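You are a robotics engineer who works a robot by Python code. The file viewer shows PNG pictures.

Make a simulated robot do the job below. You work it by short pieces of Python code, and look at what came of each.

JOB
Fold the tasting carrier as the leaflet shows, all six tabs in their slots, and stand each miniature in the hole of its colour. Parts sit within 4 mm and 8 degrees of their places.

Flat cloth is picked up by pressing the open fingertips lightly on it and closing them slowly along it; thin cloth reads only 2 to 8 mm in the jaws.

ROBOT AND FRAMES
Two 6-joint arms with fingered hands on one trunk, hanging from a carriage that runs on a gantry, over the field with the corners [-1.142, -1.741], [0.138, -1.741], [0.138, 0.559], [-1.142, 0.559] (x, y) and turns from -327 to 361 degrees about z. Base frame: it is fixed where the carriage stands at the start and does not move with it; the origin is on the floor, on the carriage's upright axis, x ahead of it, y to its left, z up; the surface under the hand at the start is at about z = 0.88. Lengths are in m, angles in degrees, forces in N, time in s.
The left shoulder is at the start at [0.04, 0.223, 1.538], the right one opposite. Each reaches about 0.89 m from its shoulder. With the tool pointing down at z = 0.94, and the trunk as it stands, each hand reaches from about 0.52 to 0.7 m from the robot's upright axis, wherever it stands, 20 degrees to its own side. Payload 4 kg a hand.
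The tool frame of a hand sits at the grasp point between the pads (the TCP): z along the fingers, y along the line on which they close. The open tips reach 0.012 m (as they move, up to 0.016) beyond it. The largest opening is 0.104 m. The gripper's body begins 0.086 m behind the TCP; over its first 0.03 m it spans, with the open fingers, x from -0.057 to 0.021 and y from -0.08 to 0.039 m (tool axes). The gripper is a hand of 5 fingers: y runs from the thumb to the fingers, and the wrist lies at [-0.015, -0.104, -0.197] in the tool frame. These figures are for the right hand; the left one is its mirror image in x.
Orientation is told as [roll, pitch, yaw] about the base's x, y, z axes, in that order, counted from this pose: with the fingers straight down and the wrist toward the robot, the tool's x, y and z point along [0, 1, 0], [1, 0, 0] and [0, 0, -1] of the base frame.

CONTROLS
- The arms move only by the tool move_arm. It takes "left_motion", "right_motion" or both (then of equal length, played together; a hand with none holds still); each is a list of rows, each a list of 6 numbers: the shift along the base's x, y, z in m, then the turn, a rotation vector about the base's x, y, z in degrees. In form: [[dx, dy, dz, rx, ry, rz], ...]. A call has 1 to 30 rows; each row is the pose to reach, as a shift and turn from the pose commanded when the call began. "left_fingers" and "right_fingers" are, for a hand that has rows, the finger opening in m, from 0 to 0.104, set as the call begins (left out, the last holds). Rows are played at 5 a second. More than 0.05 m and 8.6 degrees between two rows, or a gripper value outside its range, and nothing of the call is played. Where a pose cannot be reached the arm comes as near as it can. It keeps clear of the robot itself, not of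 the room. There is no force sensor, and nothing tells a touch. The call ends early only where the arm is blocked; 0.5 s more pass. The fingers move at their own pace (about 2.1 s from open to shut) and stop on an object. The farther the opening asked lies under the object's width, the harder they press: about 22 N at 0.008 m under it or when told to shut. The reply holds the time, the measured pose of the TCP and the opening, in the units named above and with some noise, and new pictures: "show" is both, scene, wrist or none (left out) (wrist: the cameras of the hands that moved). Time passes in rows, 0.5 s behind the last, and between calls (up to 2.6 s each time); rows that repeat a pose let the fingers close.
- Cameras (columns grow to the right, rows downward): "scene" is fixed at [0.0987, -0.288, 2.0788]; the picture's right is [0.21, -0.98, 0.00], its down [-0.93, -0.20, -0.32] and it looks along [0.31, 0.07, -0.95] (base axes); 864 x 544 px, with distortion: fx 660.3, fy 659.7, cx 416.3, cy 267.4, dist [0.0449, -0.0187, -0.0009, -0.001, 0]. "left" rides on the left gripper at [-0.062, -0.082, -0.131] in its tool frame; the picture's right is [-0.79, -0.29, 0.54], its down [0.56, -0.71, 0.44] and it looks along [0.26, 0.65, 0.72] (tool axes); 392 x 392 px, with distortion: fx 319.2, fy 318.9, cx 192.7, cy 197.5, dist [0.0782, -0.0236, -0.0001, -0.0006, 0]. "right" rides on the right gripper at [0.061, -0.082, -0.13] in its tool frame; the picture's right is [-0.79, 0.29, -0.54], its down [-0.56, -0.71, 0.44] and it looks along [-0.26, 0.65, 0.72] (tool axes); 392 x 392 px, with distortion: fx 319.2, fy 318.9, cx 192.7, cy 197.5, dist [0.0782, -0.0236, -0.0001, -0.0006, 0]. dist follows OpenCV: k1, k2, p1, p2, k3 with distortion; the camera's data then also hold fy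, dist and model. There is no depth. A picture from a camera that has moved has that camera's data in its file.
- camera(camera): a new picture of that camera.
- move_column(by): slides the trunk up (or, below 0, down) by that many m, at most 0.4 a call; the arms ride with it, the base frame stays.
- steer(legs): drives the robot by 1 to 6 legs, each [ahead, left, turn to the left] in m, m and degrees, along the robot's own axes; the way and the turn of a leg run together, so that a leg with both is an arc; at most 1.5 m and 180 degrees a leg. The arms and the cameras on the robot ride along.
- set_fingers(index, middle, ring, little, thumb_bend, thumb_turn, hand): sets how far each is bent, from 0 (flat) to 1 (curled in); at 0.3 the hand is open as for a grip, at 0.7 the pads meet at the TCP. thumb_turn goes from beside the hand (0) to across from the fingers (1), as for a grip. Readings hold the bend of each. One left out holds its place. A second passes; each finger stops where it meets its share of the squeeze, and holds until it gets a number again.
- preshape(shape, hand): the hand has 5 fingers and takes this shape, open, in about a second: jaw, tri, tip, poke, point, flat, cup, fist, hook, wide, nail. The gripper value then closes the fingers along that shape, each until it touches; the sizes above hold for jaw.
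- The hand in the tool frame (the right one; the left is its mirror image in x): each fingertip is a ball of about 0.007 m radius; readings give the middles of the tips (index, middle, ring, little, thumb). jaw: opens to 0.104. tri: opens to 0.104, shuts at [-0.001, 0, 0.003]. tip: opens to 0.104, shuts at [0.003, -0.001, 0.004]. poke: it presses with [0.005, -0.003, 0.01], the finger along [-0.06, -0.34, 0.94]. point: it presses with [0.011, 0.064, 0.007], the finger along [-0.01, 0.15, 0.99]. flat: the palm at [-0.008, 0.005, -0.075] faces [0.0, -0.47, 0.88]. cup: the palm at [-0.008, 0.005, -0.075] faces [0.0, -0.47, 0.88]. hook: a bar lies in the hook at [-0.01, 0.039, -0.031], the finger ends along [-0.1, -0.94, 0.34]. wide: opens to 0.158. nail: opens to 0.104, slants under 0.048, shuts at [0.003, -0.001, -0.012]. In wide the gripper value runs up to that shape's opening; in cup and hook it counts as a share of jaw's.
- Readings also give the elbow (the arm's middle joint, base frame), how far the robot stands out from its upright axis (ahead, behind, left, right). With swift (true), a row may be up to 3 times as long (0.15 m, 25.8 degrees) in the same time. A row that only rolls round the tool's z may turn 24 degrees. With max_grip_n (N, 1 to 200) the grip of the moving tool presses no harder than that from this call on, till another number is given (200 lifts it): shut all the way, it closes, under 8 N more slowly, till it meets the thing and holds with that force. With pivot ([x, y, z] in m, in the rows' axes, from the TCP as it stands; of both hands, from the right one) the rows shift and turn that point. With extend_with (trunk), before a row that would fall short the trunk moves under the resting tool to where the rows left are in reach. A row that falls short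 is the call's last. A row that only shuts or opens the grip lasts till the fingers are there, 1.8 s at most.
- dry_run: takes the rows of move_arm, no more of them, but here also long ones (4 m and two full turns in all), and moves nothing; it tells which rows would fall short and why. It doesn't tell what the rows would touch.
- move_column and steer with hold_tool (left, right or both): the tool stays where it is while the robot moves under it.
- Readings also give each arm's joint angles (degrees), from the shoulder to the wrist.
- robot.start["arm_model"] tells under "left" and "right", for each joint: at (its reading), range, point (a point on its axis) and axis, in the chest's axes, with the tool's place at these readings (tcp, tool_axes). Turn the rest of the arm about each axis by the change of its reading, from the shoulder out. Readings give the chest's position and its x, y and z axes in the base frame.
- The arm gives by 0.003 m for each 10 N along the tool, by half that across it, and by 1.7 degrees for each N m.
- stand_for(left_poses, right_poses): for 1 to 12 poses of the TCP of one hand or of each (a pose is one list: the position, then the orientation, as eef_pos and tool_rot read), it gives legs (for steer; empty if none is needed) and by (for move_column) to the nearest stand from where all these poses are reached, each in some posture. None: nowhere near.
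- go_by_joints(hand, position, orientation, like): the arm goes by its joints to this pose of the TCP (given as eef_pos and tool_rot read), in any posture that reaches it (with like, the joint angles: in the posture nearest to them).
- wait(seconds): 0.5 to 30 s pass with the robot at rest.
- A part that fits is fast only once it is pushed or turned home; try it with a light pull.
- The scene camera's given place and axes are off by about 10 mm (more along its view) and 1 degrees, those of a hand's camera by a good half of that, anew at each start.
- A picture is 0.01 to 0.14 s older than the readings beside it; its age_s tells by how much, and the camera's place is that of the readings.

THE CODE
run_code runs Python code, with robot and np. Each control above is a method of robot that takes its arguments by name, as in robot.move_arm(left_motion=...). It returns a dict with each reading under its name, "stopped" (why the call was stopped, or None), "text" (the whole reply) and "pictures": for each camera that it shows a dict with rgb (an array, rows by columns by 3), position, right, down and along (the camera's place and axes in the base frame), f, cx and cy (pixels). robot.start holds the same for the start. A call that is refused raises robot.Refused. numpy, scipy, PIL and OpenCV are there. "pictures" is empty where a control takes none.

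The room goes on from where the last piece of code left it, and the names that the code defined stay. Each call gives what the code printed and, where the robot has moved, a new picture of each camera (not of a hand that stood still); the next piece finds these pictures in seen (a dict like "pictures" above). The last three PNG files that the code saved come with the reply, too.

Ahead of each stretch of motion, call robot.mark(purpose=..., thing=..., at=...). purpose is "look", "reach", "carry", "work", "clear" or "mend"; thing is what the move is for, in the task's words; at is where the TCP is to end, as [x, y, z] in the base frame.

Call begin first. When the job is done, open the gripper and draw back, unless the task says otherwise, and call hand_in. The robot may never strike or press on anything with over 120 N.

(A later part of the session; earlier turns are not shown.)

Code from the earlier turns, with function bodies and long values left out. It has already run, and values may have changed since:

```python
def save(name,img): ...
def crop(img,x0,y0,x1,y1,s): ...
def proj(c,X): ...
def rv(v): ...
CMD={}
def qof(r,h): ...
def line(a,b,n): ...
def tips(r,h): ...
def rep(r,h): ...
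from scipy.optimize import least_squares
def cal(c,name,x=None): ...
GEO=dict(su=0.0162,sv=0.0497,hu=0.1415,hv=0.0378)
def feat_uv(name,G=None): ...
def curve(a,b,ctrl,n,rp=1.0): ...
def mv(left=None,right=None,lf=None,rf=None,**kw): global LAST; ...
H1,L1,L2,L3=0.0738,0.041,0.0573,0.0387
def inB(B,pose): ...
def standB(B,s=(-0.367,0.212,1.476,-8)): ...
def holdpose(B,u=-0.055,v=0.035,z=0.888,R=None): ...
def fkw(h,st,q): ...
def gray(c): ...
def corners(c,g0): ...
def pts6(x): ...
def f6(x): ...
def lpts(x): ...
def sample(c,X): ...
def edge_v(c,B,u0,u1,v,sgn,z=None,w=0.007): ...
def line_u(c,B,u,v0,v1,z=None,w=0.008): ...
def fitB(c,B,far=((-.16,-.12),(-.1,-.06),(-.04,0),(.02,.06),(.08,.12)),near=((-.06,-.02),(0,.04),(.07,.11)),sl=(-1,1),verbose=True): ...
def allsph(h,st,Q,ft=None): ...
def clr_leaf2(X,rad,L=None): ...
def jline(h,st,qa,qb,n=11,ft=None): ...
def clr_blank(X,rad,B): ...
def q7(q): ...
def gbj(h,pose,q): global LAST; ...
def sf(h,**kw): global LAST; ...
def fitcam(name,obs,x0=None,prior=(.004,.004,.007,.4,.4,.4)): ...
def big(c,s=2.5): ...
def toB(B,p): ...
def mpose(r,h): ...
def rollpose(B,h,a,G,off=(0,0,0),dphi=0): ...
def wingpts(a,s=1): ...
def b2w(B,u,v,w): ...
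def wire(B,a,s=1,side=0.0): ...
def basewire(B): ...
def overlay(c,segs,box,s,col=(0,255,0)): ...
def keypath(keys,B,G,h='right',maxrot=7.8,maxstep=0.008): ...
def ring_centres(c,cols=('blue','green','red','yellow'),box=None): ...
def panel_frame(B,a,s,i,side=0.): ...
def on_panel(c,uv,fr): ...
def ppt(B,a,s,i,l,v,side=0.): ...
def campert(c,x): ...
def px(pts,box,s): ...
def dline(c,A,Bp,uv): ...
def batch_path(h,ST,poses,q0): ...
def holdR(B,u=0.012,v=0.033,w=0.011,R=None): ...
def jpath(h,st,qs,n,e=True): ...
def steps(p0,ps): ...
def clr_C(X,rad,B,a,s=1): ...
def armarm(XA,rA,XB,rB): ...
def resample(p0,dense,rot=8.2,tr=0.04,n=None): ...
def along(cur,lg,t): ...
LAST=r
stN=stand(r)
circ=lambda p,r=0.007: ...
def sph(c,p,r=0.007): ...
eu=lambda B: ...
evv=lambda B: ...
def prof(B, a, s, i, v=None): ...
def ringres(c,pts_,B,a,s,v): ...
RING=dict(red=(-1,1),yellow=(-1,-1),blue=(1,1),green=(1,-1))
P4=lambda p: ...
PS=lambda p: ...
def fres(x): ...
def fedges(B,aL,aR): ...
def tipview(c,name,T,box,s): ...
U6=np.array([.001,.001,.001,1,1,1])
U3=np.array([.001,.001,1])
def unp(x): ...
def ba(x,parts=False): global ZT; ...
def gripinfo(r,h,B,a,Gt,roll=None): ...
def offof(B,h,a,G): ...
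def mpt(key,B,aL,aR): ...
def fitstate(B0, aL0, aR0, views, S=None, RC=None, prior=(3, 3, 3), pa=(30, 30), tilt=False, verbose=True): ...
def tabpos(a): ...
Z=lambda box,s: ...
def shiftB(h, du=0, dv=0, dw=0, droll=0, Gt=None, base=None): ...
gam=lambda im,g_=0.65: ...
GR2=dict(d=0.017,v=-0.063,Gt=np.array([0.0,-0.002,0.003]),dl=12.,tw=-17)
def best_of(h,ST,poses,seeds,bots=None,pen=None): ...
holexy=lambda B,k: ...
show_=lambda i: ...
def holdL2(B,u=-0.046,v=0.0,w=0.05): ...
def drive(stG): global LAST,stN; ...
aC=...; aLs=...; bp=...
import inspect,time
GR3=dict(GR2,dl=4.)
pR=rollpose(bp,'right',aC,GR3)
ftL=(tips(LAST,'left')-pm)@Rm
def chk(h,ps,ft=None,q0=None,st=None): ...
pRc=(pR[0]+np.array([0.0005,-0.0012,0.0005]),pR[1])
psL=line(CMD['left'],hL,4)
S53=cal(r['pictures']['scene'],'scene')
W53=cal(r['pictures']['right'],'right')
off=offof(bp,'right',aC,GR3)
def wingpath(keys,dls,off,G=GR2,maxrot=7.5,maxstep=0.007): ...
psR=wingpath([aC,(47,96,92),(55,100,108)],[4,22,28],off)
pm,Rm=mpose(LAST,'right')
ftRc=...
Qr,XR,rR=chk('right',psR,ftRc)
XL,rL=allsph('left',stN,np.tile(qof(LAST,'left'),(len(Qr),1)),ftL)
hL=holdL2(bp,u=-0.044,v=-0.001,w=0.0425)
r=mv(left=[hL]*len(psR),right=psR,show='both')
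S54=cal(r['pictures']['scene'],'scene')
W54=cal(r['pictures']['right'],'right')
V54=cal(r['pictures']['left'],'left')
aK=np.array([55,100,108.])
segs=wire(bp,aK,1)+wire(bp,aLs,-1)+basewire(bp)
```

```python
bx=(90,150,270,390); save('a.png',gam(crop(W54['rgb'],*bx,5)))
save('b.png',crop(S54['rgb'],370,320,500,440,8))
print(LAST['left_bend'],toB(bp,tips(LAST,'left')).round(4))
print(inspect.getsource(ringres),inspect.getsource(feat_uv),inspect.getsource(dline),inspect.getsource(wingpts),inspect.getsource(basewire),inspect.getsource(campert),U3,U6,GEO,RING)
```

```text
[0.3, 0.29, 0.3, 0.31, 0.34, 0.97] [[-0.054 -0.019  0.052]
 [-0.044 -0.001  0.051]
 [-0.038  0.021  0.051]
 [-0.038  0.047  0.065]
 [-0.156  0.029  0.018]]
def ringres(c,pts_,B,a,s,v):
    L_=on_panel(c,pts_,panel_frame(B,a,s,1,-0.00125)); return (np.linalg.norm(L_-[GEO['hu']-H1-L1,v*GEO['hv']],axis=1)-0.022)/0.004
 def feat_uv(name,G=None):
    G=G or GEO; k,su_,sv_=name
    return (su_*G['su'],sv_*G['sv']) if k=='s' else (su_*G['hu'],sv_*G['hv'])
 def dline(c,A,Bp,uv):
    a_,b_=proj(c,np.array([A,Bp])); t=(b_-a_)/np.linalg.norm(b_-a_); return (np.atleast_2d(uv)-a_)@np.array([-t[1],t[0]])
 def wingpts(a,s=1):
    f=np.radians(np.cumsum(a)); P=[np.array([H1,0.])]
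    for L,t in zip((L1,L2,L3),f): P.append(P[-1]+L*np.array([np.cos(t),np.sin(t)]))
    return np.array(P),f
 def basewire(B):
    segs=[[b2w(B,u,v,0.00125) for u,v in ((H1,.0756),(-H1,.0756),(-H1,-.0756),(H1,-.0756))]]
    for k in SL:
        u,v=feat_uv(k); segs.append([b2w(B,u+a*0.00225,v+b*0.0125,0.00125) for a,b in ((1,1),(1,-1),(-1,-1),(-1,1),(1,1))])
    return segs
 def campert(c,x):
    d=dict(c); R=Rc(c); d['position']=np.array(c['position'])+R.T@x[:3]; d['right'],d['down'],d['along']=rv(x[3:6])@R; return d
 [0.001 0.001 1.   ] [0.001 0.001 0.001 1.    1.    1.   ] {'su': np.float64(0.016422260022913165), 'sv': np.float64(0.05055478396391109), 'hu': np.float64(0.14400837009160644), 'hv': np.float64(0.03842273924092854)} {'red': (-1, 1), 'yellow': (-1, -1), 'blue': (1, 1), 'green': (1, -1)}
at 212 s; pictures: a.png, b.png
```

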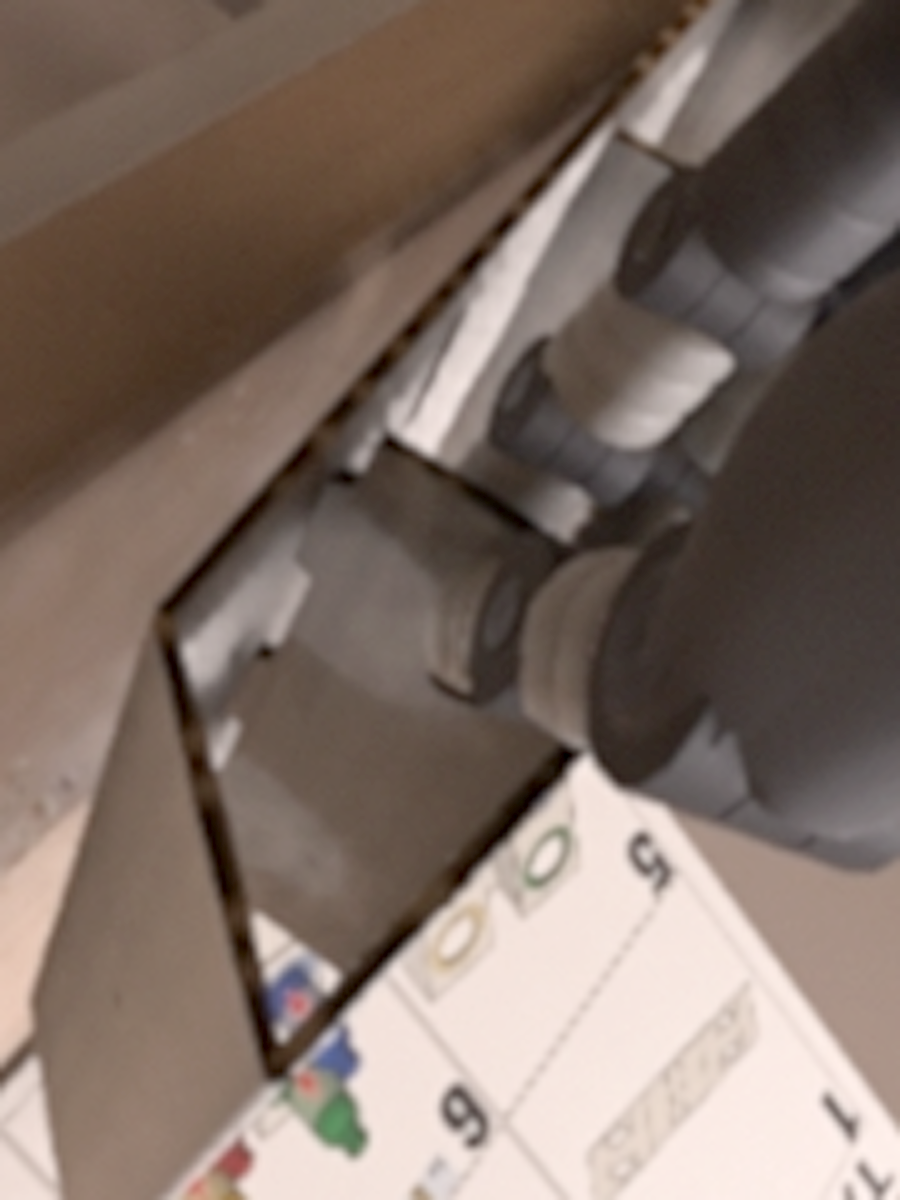

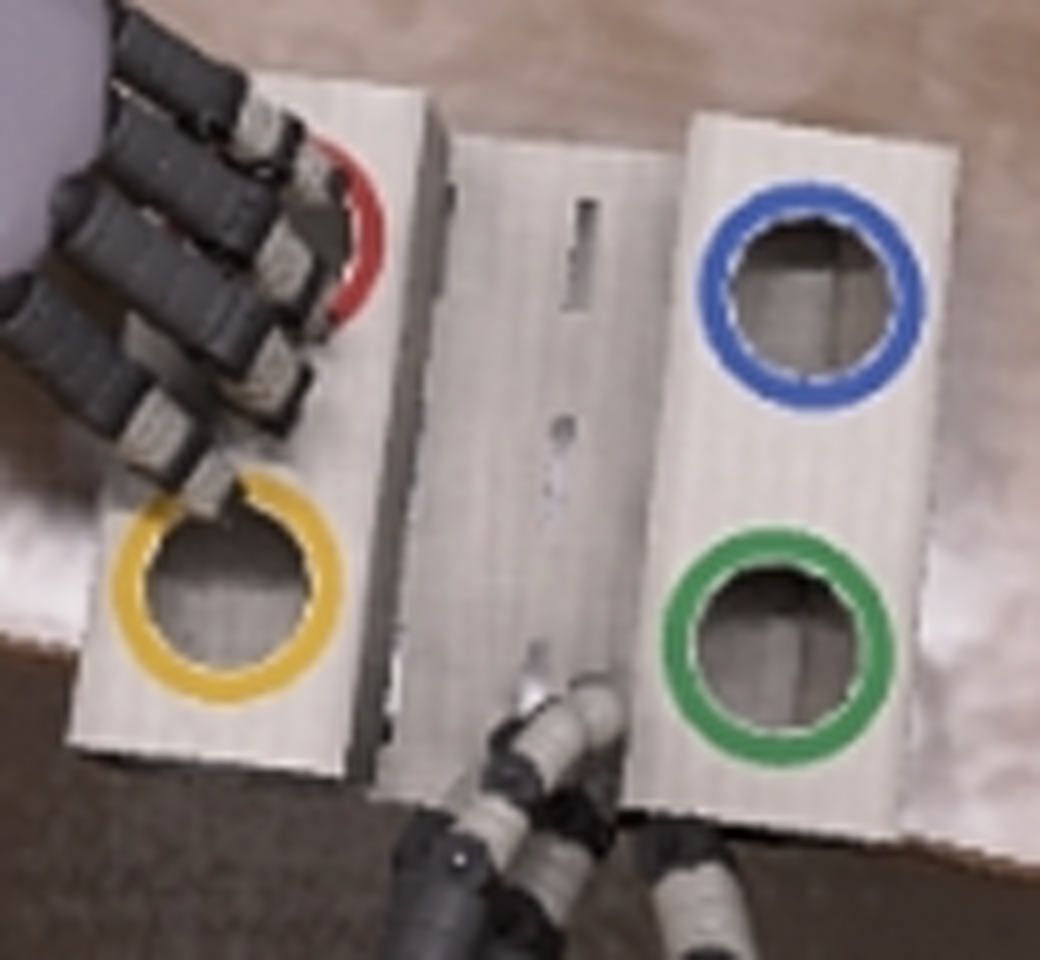

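```python
def tiltcam(c,B,th):
    # camera expressed in a world in which the tilted base lies flat (right side up by th about the left edge)
    O=b2w(B,-H1-0.00125,0,-0.00125); R=rv(evv(B)*(th))  # undo
    d=dict(c); d['position']=O+R@(np.array(c['position'])-O)
    for k in ('right','down','along'): d[k]=R@np.array(c[k])
    return d
def fitT(B0,aL0,aR0,views,S,RC,th0=0.,prior=(5,5,3),pa=(1.5,30),pth=30):
    nh=sum(v[1] for v in views)
    def f(x):
        B=B0+x[:3]*U3; aL=aL0+x[3:6]; aR=aR0+x[6:9]; th=th0+x[9]; r=[]; j=0
        for c,ish,pts_,lns,sg in views:
            if ish: c=campert(c,x[10+6*j:16+6*j]*U6); j+=1
            c=tiltcam(c,B,th)
            if pts_: r.append((proj(c,np.array([mpt(k,B,aL,aR) for k,_ in pts_]))-np.array([uv for _,uv in pts_])).ravel()/sg)
            for ka,kb,uv in lns: r.append(dline(c,mpt(ka,B,aL,aR),mpt(kb,B,aL,aR),uv)/sg)
        n0=sum(len(q) for q in r)
        if RC: r+=[ringres(tiltcam(S,B,th),p_[::2],B,aL if RING[k][0]<0 else aR,*RING[k])*1.3 for k,p_ in RC.items() if len(p_)>20]
        r+=[x[:3]/prior,x[3:6]/pa[0],x[6:9]/pa[1],[x[9]/pth],x[10:]/np.tile([1,1,1,.15,.15,.15],nh)]; f.n0=n0
        return np.concatenate(r)
    s=least_squares(f,np.zeros(10+6*nh),loss='soft_l1'); x=s.x
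    B,aL,aR=B0+x[:3]*U3,aL0+x[3:6],aR0+x[6:9]
    print('B',B.round(4),'aL',aL.round(1),'aR',aR.round(1),'tilt',round(th0+x[9],1),'cam',x[10:].round(1)); print('res',s.fun[:f.n0].round(1))
    return B,aL,aR,th0+x[9],x[10:]
zw=Z(bx,5); zs=Z((370,320,500,440),8)
ptsW=list(zip([('f',1,0),('f',1,1),('f',1,3),('p',1,0,L1,0.0756,-0.00125),('t',1,-1),('t',1,0)],zw((165,612),(273,1072),(388,440),(35,1005),(345,478),(265,653))))
lnsW=[(('f',1,0),('f',-1,0),zw((400,345),(560,165),(690,20))),(('f',1,1),('f',1,2),zw((450,888),(570,762))),(('f',1,2),('f',1,3),zw((480,495),(560,545))),(('f',-1,2),('f',-1,3),zw((630,138),(675,163)))]
ptsS=list(zip([('s',1,1),('s',1,0),('p',1,1,0,0.0756,-0.00125),('p',1,1,L2,0.0756,-0.00125),('p',-1,1,L2,0.0756,-0.00125),('p',-1,1,L2,-0.0756,-0.00125),('p',-1,1,0,-0.0756,-0.00125)],zs((581,256),(558,472),(958,152),(695,115),(425,92),(345,778),(68,742))))
RC=ring_centres(S54,('blue','green','yellow'),(370,320,500,440))
B54,aL54,aR54,th54,cx=fitT(bp,aLs,np.array([48,100,108.]),[(W54,True,ptsW,lnsW,1.0),(S54,False,ptsS,[],0.6)],S54,RC,th0=7)
print('tab',tabpos(aR54),'sum',aR54.sum()+th54)
segs=wire(B54,aR54,1)+wire(B54,aL54,-1)+basewire(B54)
save('a.png',overlay(tiltcam(campert(W54,cx*U6),B54,th54),segs,bx,5)); save('b.png',overlay(tiltcam(S54,B54,th54),segs,(370,320,500,440),8))
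```

```text
B [  0.3    -0.283 -84.723] aL [84.8 96.6 86.7] aR [ 52.3 116.4 100.6] tilt 6.3 cam [-0.4  0.3 -0.6  0.1 -0.   0.1]
res [-0.2 -1.  -0.1  0.  -1.1 -0.2  6.8 57.1  1.2 -0.4  0.6 -0.3  0.2 -0.1 -0.1  0.1 -0.   1.6  2.3 -0.3 -0.2  0.3 -0.5 -0.1  0.5 -0.2 -0.5  1.5 -0.6 -0.8 -0.7
 -2.2 -0.7  0.6  0.3]
tab [42.183  2.091] sum 275.5921945406909
at 212 s; pictures: a.png, b.png
```

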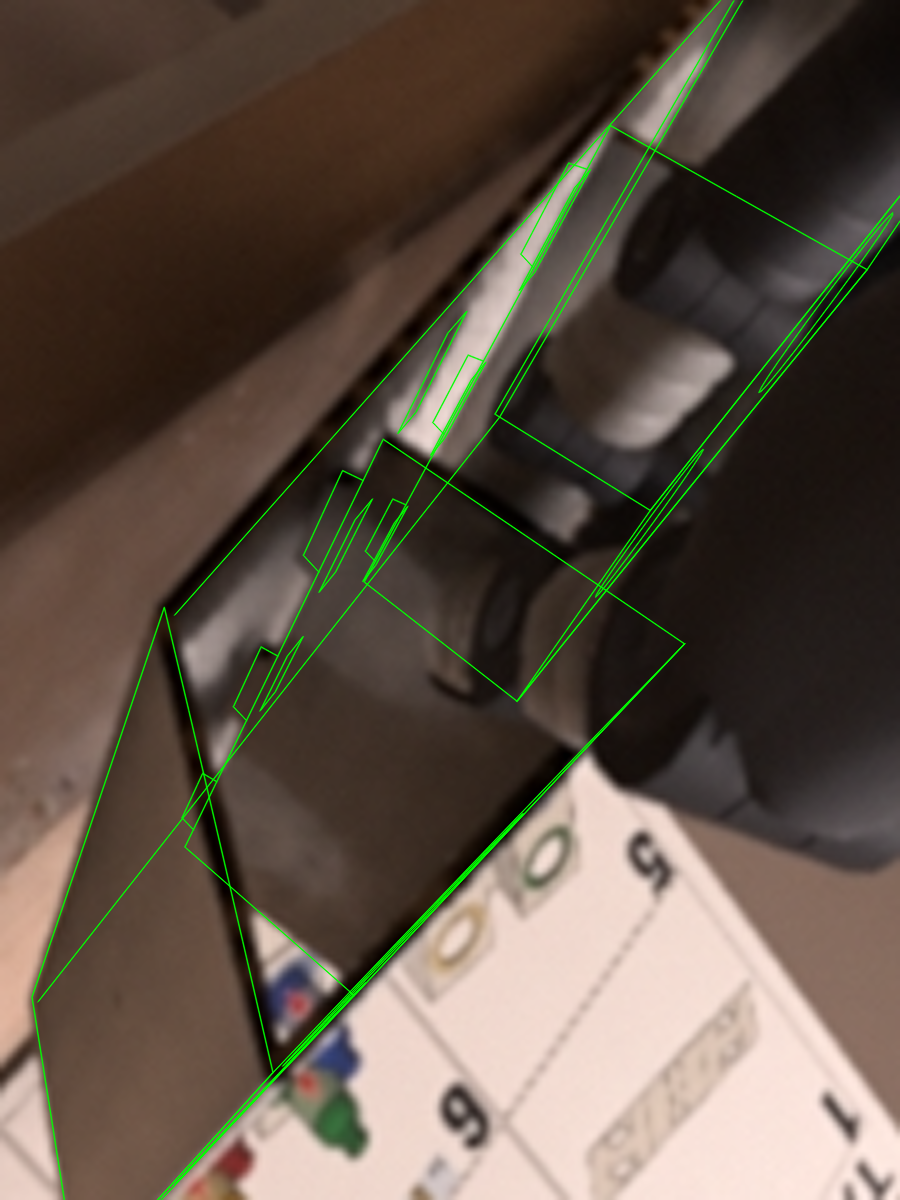

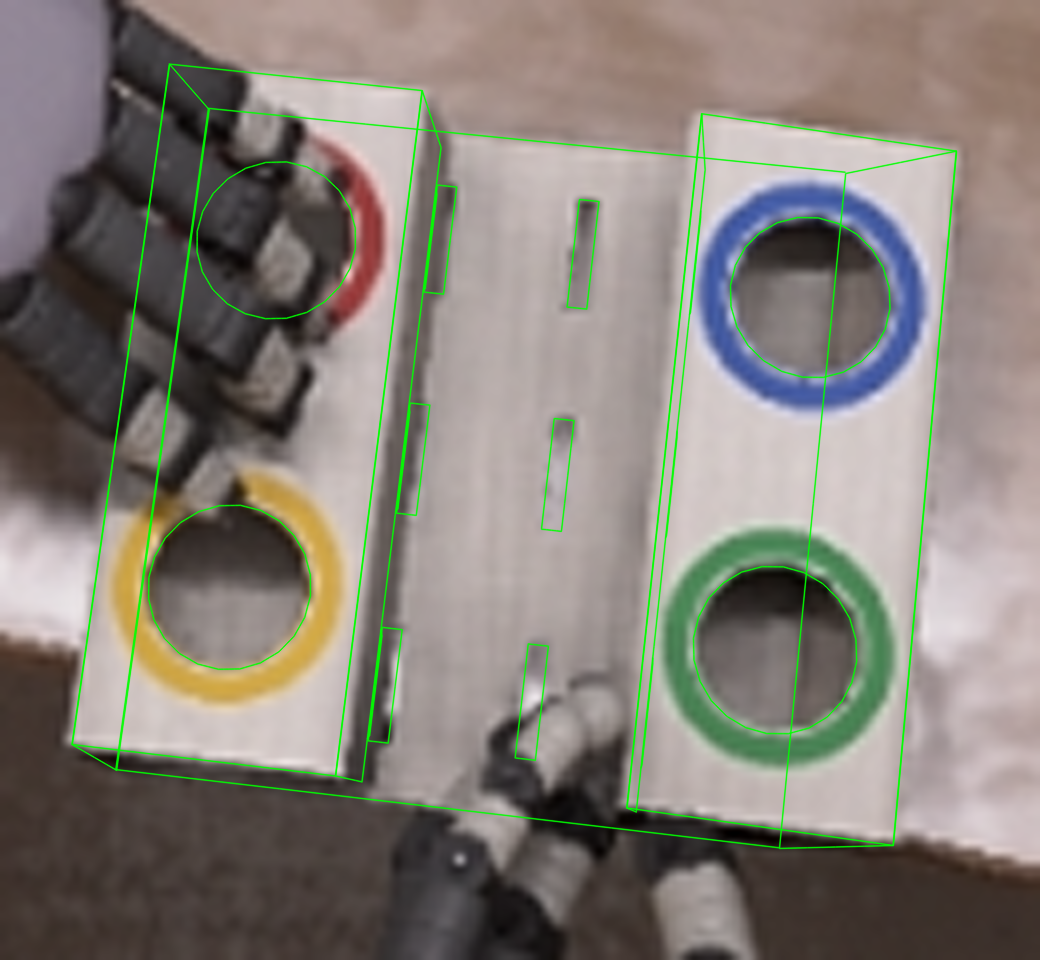

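```python
bp_old=bp.copy(); bp=B54.copy()
aP=np.array([74,98,84.]); print(tabpos(aP))
tg=rollpose(bp,'right',aP,dict(GR2,dl=14),off)
mid=(CMD['right'][0]+tg[0])/2+[0,0,0.003]
n=6
psR=curve(CMD['right'],tg,[mid],n)
print(steps(CMD['right'],psR),toB(bp,np.array([p[0] for p in psR])).round(4))
Qr,XR,rR=chk('right',psR,ftRc); print('Lbox',(clr_C(XR,rR,bp,aLs,-1)*1000).round(0),Qr[-1].round(0))
hL=holdL2(bp_old,u=-0.042,v=-0.001,w=0.041); psL=line(CMD['left'],hL,n)
robot.mark(purpose='work',thing='bring the green/blue tabs over their slots',at=[float(x) for x in tg[0]])
r=mv(left=psL,right=psR,show='both'); rep(r,'right'); rep(r,'left')
S55=cal(r['pictures']['scene'],'scene'); W55=cal(r['pictures']['right'],'right')
segs=wire(bp,aP,1)+wire(bp,aLs,-1)+basewire(bp)
save('a.png',overlay(W55,segs,(0,0,392,392),2.5))
save('b.png',crop(S55['rgb'],370,320,500,440,8))
bx=(60,150,270,390); save('c.png',gam(crop(W55['rgb'],*bx,5)))
print(toB(bp,tips(LAST,'left')).round(4))
```

```text
[18.295  7.022]
(np.float64(0.004), np.float64(4.4)) [[ 0.035 -0.066  0.041]
 [ 0.033 -0.066  0.04 ]
 [ 0.03  -0.066  0.038]
 [ 0.028 -0.066  0.036]
 [ 0.025 -0.066  0.034]
 [ 0.024 -0.066  0.032]]
right ok True q end [-29.   4.  82. -65.  44. -30.] room [24. 23. 21. 19. 18. 16.] leaf 301.0
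Lbox [29. 28. 25. 22. 19. 17.] [-29.   4.  82. -65.  44. -30.]
t 213.2 right [0.2352, -0.3121, 0.912] [-73.4, 0.0, 95.3] err [-1.5  0.2 -1.9  0.  -0.4  0. ] open 0.0 q [-28.8, 3.5, 0.0, 81.2, -63.9, 44.1, -30.9] tipz [0.905 0.921 0.937 0.957 0.912]
t 213.2 left [0.299, -0.1747, 0.9181] [-5.8, -17.0, -103.5] err [ 2.9  2.   6.8 -1.   0.  -0.4] open 0.098 q [22.5, -6.8, 0.0, 47.3, -135.7, 91.4, 70.9] tipz [0.933 0.93  0.932 0.946 0.899]
[[-0.059 -0.02   0.051]
 [-0.051  0.     0.049]
 [-0.043  0.021  0.05 ]
 [-0.043  0.047  0.065]
 [-0.161  0.027  0.017]]
at 213 s; pictures: scene, right, a.png, b.png, c.png
```

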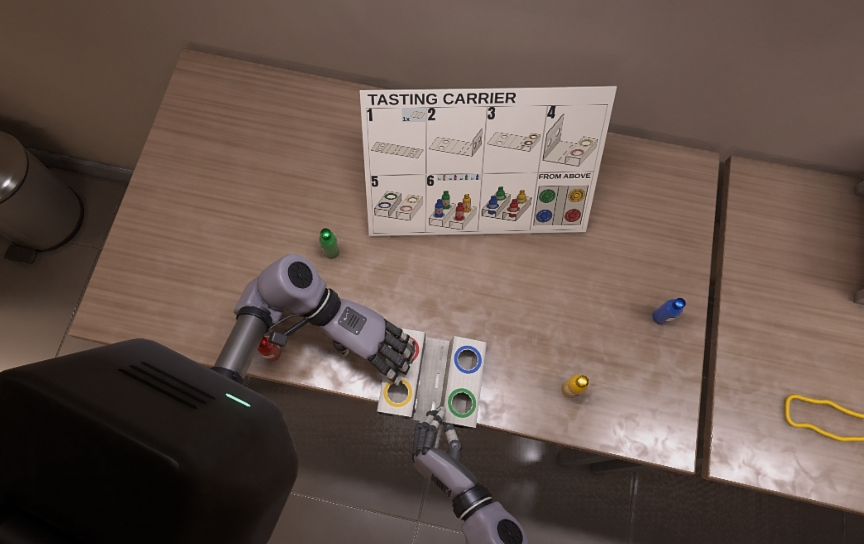

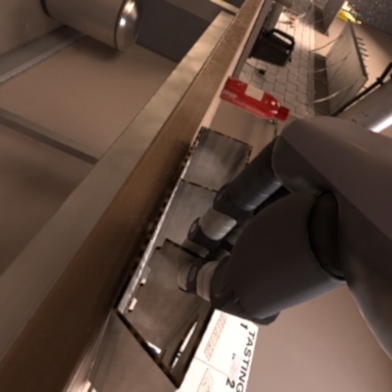

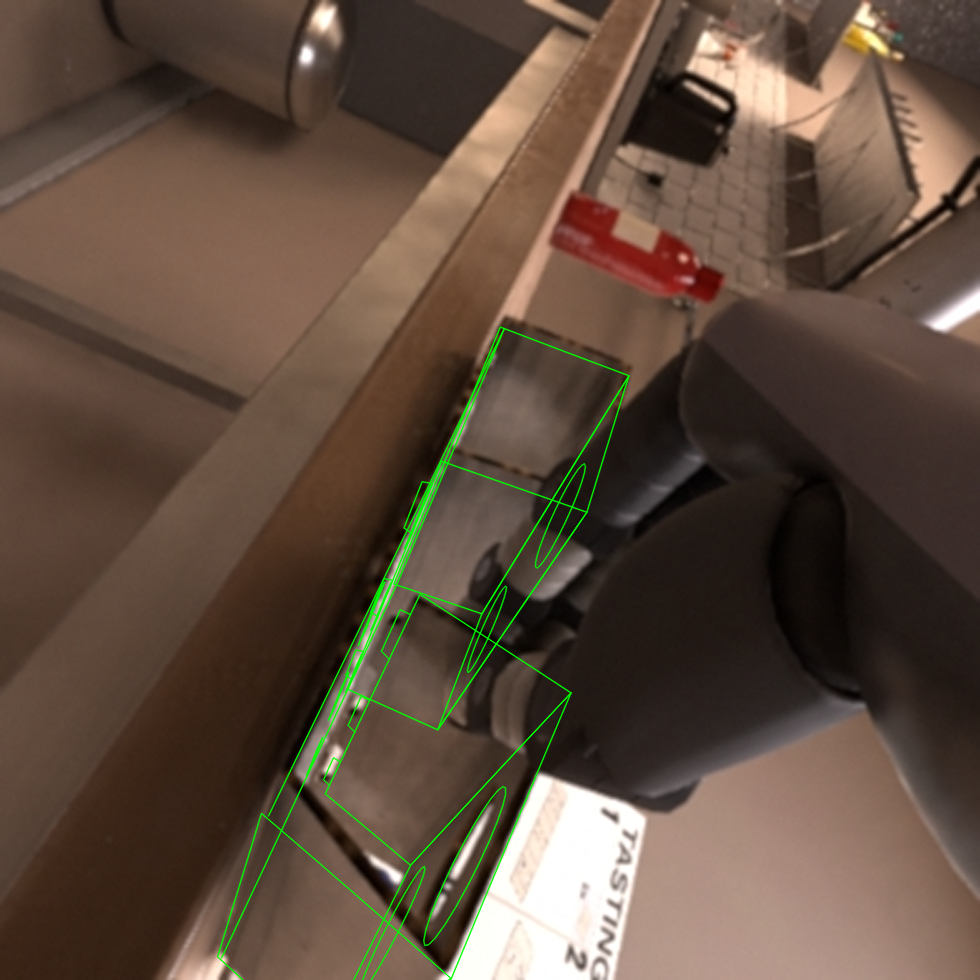

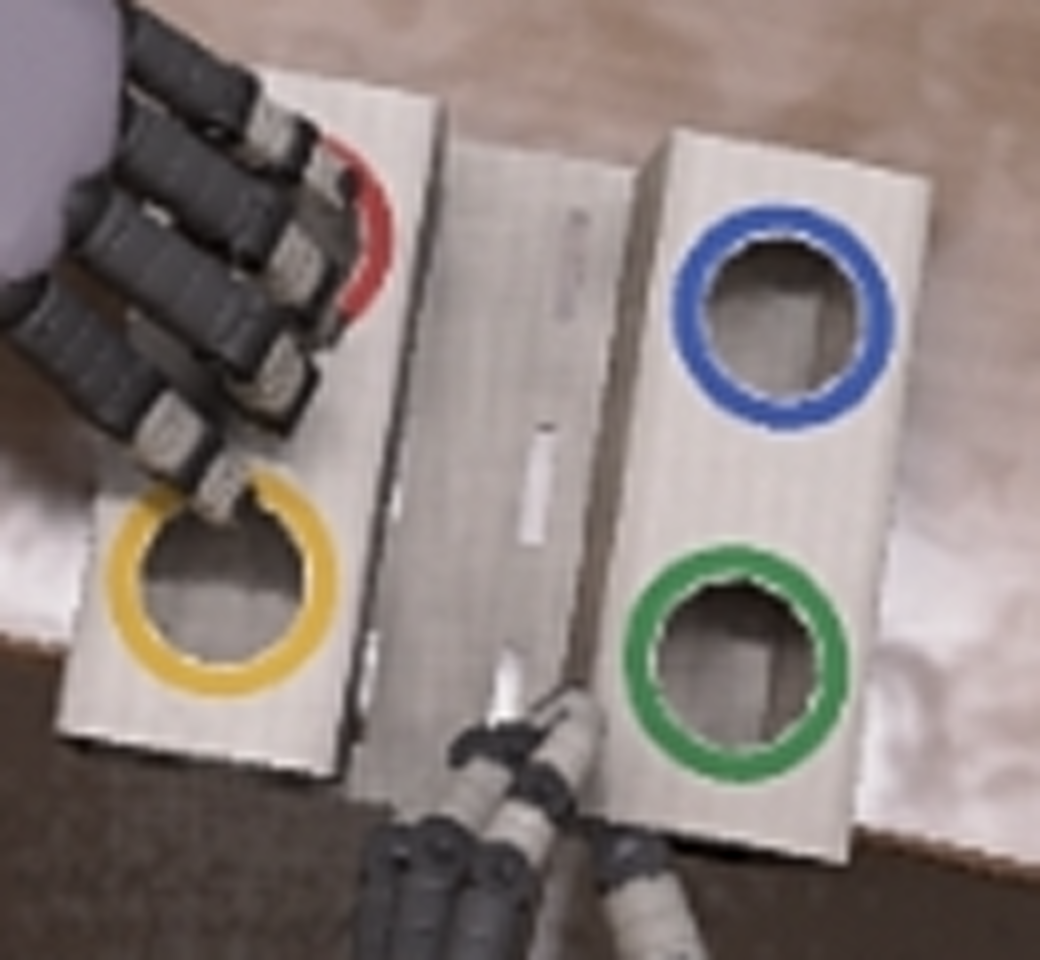

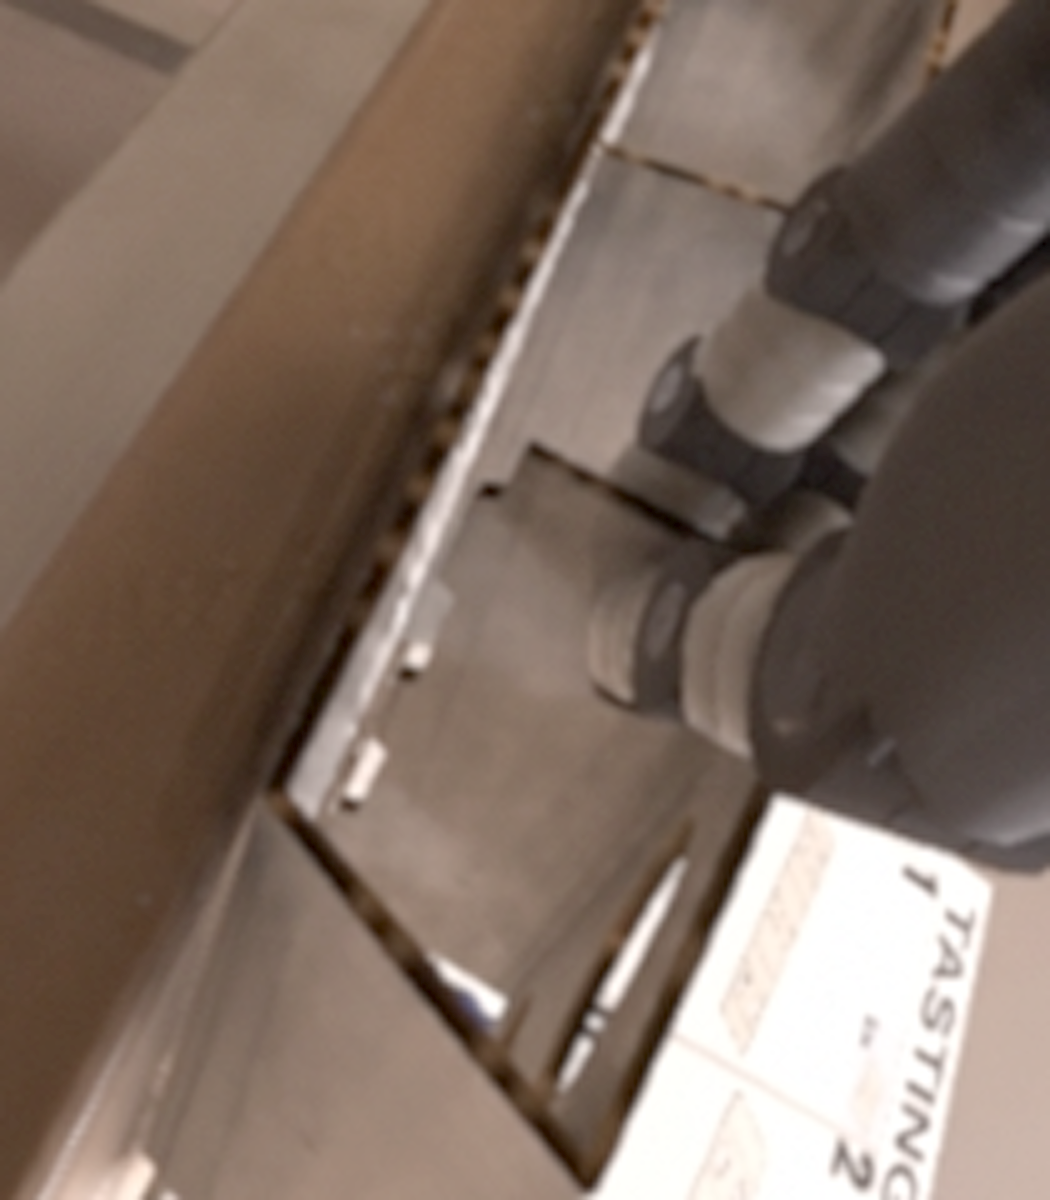

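```python
zw=Z(bx,5)
ptsW=list(zip([('f',1,0),('f',1,1),('f',1,3),('t',1,-1),('t',1,0),('t',1,1)],zw((273,795),(590,1190),(532,448),(491,490),(410,672),(351,803))))
lnsW=[(('f',1,0),('f',-1,0),zw((400,535),(520,280),(645,20))),(('f',1,1),('f',1,2),zw((670,1005),(760,810))),(('f',1,2),('f',1,3),zw((620,493),(700,535))),(('f',-1,2),('f',-1,3),zw((620,152),(770,203))),(('f',1,0),('f',1,1),zw((370,912),(480,1055)))]
ptsS=list(zip([('s',1,1),('s',1,0),('p',1,1,0,0.0756,-0.00125),('p',1,1,0,-0.0756,-0.00125),('p',1,1,L2,0.0756,-0.00125),('p',-1,1,L2,0.0756,-0.00125),('p',-1,1,L2,-0.0756,-0.00125),('p',-1,1,0,-0.0756,-0.00125)],zs((571,265),(537,486),(932,182),(848,862),(675,130),(437,100),(333,775),(57,730))))
RC=ring_centres(S55,('blue','green','yellow'),(370,320,500,440))
B55,aL55,aR55,th55,cx=fitT(bp,aLs,aP,[(W55,True,ptsW,lnsW,1.0),(S55,False,ptsS,[],0.6)],S55,RC,th0=1)
print('tab',tabpos(aR55),'sum',aR55.sum()+th55); gripinfo(LAST,'right',B55,aR55,GR2['Gt'])
segs=wire(B55,aR55,1)+wire(B55,aL55,-1)+basewire(B55)
save('a.png',overlay(tiltcam(campert(W55,cx*U6),B55,th55),segs,bx,5)); save('b.png',overlay(tiltcam(S55,B55,th55),segs,(370,320,500,440),8))
```

```text
B [  0.299  -0.279 -86.727] aL [84.7 96.4 87. ] aR [ 63.4 106.9  88.5] tilt 0.2 cam [-0.  -0.3 -0.3 -0.  -0.  -0. ]
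res [-0.2 -0.5  0.3  0.1 -1.1 -0.2  0.6 -0.7  0.2 -0.3  0.1 -0.1  0.6 -0.1 -0.2 -0.7 -0.2  1.4  2.2 -0.2 -0.1 -0.3  0.4  0.3  0.2  0.5 -0.4 -0.1 -0.9 -1.   0.2
  1.8 -0.4 -0.6 -1.  -1.9  0.   0.8  0.2]
tab [27.626  5.442] sum 259.10999411176806
grip l,v,n(mm) [ 17.2 -62.5   0.6] roll 270.0 lag 11.1
at 213 s; pictures: a.png, b.png
```

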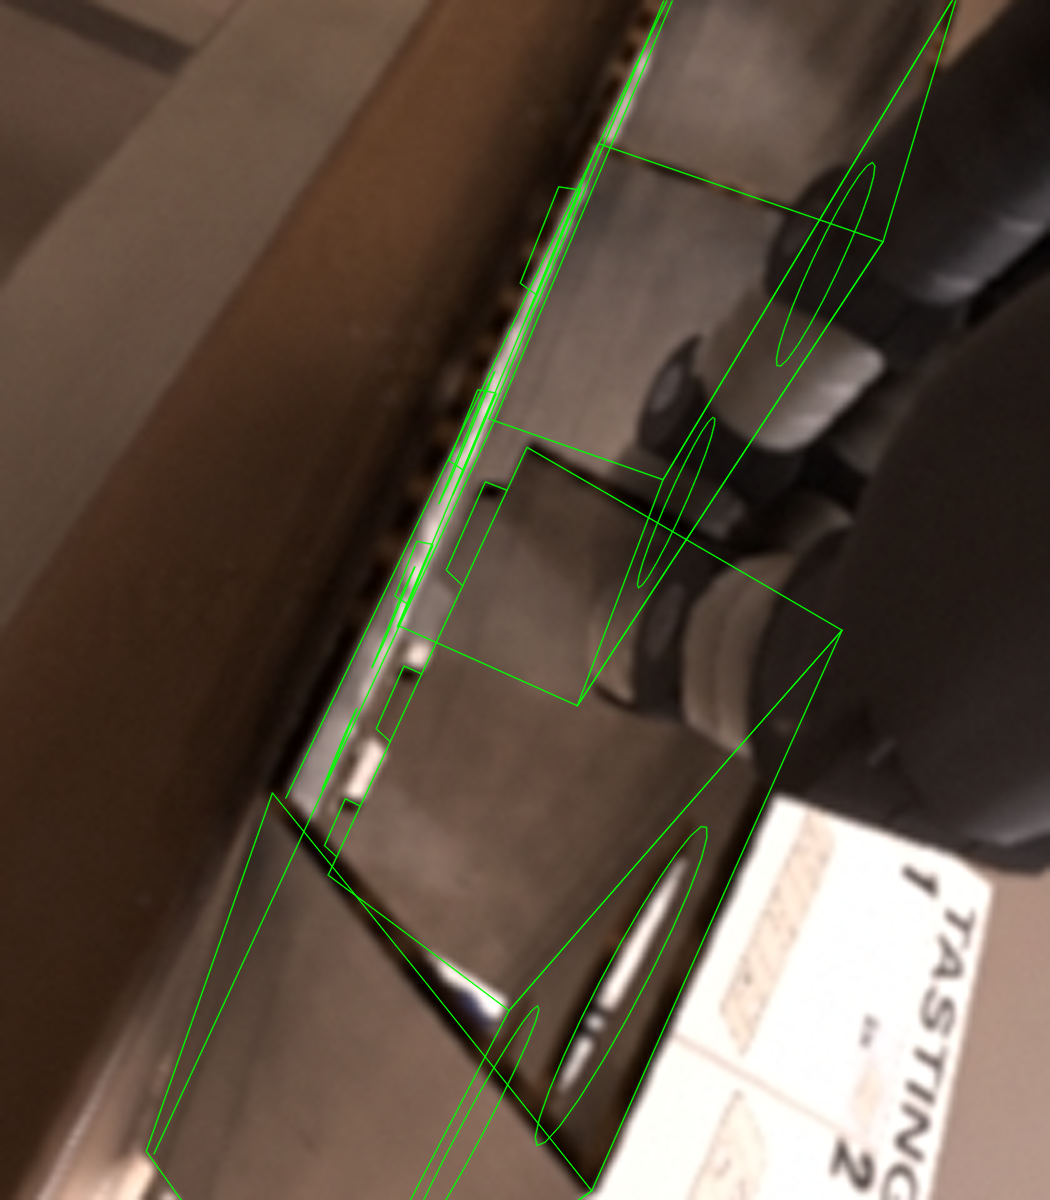

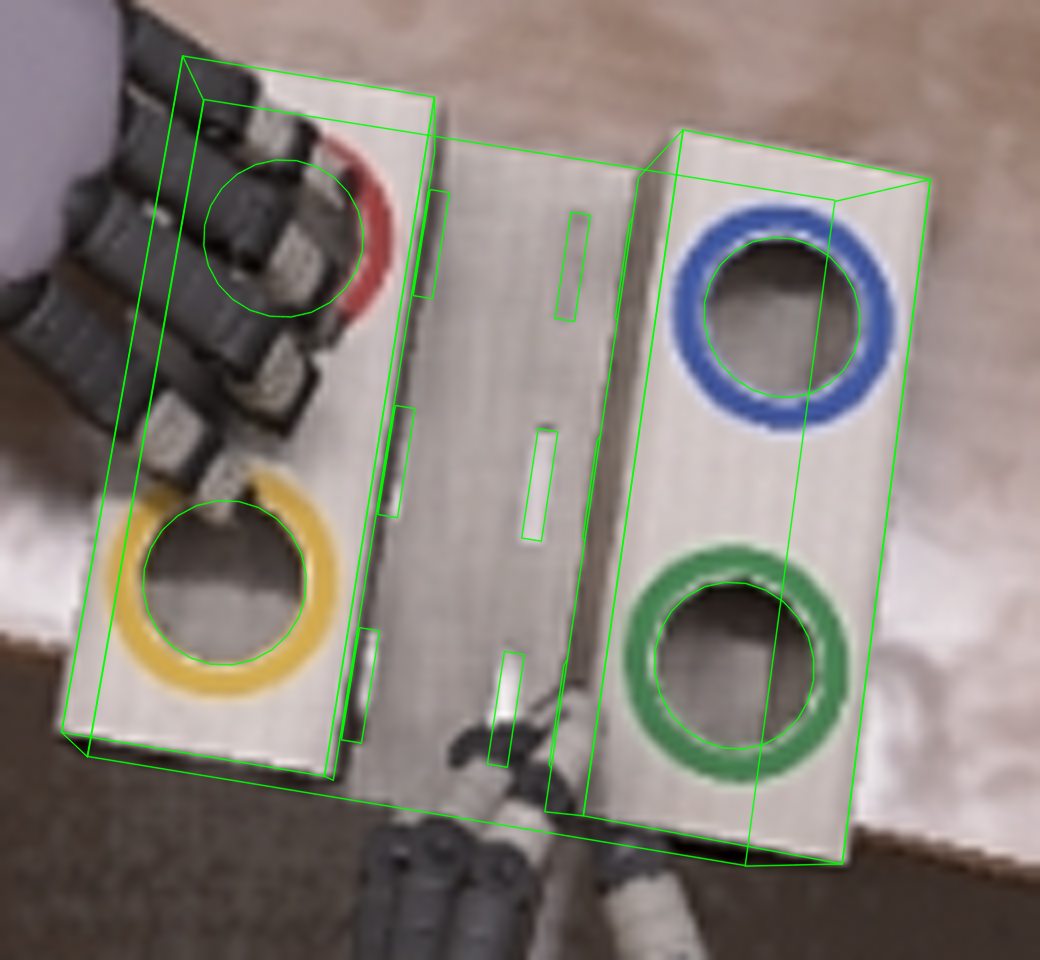

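```python
bp=B55.copy()
tg=shiftB('right',du=-0.0115,dw=-0.0008); psR=line(CMD['right'],tg,4)
r=mv(right=psR,show='both'); rep(r,'right'); rep(r,'left')
S56=cal(r['pictures']['scene'],'scene'); W56=cal(r['pictures']['right'],'right')
save('b.png',crop(S56['rgb'],370,320,500,440,8))
bx=(60,150,270,390); save('c.png',gam(crop(W56['rgb'],*bx,5)))
```

```text
t 214.5 right [0.2336, -0.3029, 0.9115] [-73.3, 0.2, 95.3] err [-2.4 -2.1 -1.6 -0.2 -0.3  0. ] open 0.0 q [-28.8, 1.9, 0.0, 81.1, -65.4, 43.8, -31.1] tipz [0.904 0.921 0.936 0.956 0.91 ]
t 214.5 left [0.2991, -0.1742, 0.918] [-5.8, -17.0, -103.5] err [ 3.   2.5  6.7 -1.   0.  -0.4] open 0.0981 q [22.5, -6.7, 0.0, 47.3, -135.7, 91.4, 70.9] tipz [0.933 0.93  0.931 0.946 0.899]
at 214 s; pictures: scene, right, b.png, c.png
```

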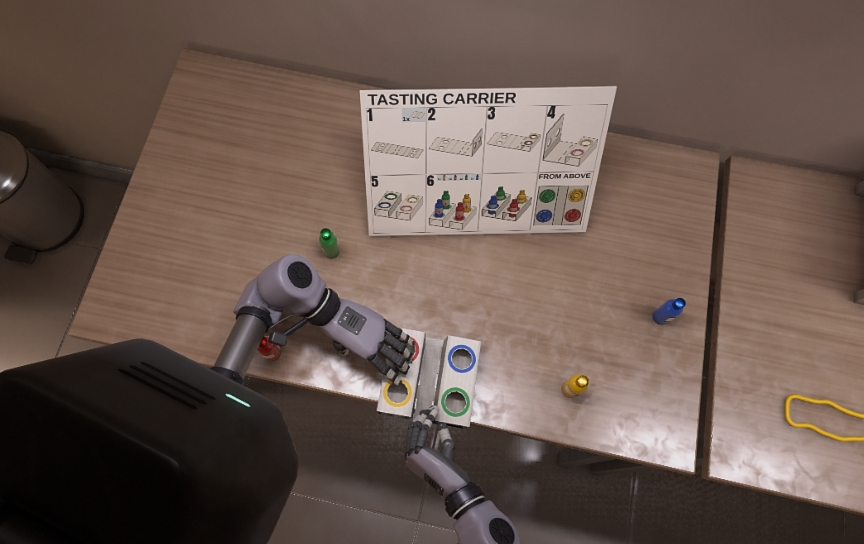

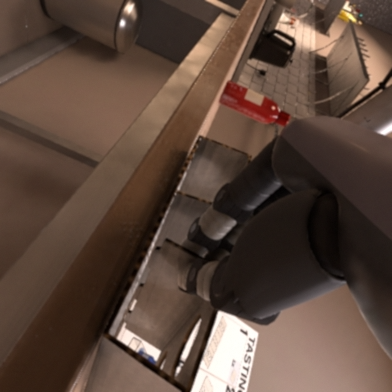

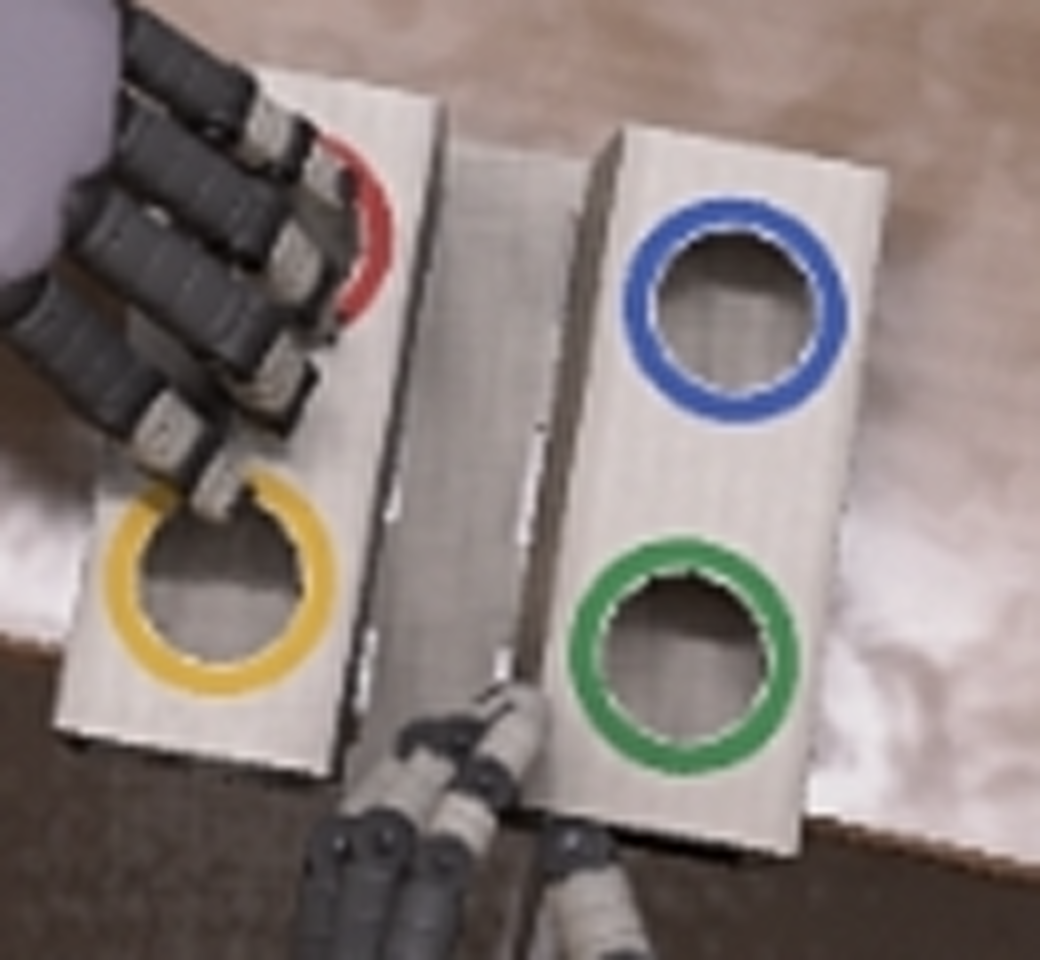

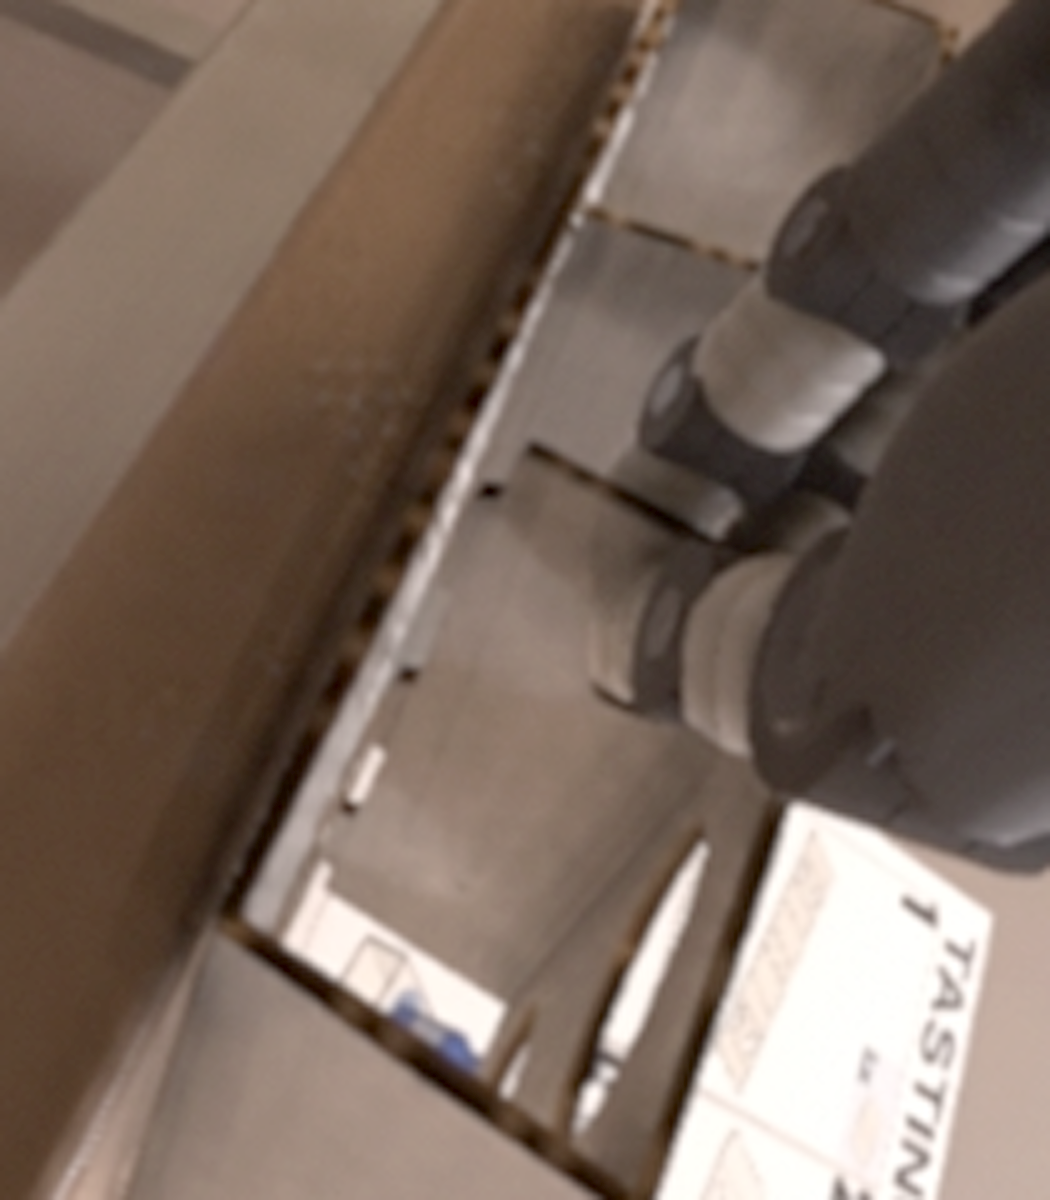

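```python
ptsW=list(zip([('f',1,0),('f',1,3),('t',1,-1),('t',1,0),('t',1,1),('p',1,2,L3,0.072,0.00125),('p',1,2,0.00125,0.0756,0.00125)],zw((229,922),(532,448),(490,491),(408,674),(350,806),(322,893),(503,1002))))
lnsW=[(('f',1,0),('f',-1,0),zw((372,610),(500,340),(630,70))),(('f',1,1),('f',1,2),zw((655,1160),(715,1000),(775,825))),(('f',1,2),('f',1,3),zw((620,493),(700,535))),(('f',-1,2),('f',-1,3),zw((600,215),(745,262))),(('f',1,0),('f',1,1),zw((370,1020),(560,1160)))]
ptsS=list(zip([('p',1,1,0,0.0756,-0.00125),('p',1,1,0,-0.0756,-0.00125),('p',1,1,L2,0.0756,-0.00125),('p',-1,1,L2,0.0756,-0.00125),('p',-1,1,L2,-0.0756,-0.00125),('p',-1,1,0,-0.0756,-0.00125)],zs((888,171),(797,856),(623,124),(437,100),(330,775),(54,727))))
RC=ring_centres(S56,('blue','green','yellow'),(370,320,500,440))
B56,aL56,aR56,th56,cx=fitT(bp,aL55,np.array([76,98,85.]),[(W56,True,ptsW,lnsW,1.0),(S56,False,ptsS,[],0.8)],S56,RC,th0=0)
print('tab',tabpos(aR56),'left tab',tabpos(aL56),'sum',aR56.sum()+th56); gripinfo(LAST,'right',B56,aR56,GR2['Gt'])
segs=wire(B56,aR56,1)+wire(B56,aL56,-1)+basewire(B56)
save('a.png',overlay(tiltcam(campert(W56,cx*U6),B56,th56),segs,bx,5)); save('b.png',overlay(tiltcam(S56,B56,th56),segs,(370,320,500,440),8))
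```

```text
B [  0.299  -0.278 -86.998] aL [83.9 95.9 86.5] aR [79.2 95.7 85. ] tilt 0.2 cam [ 0.4  1.  -0.5  0.1 -0.  -0. ]
res [-1.2 -0.9 -1.2  0.1  0.7 -0.5  0.5 -0.1  0.   0.1  0.  -1.5 -0.7  2.4  0.1 -0.3 -0.3 -1.3 -0.3 -0.2  1.4  2.  -0.2 -0.2 -0.2  0.7 -0.3 -0.3 -0.7 -0.1  1.8
 -0.2 -0.7 -0.9 -1.7 -0.1  0.4  0.4]
tab [17.147  4.446] left tab [18.224 -0.623] sum 260.11255097955785
grip l,v,n(mm) [ 16.4 -63.2  -1.4] roll 270.2 lag 10.3
at 214 s; pictures: a.png, b.png
```

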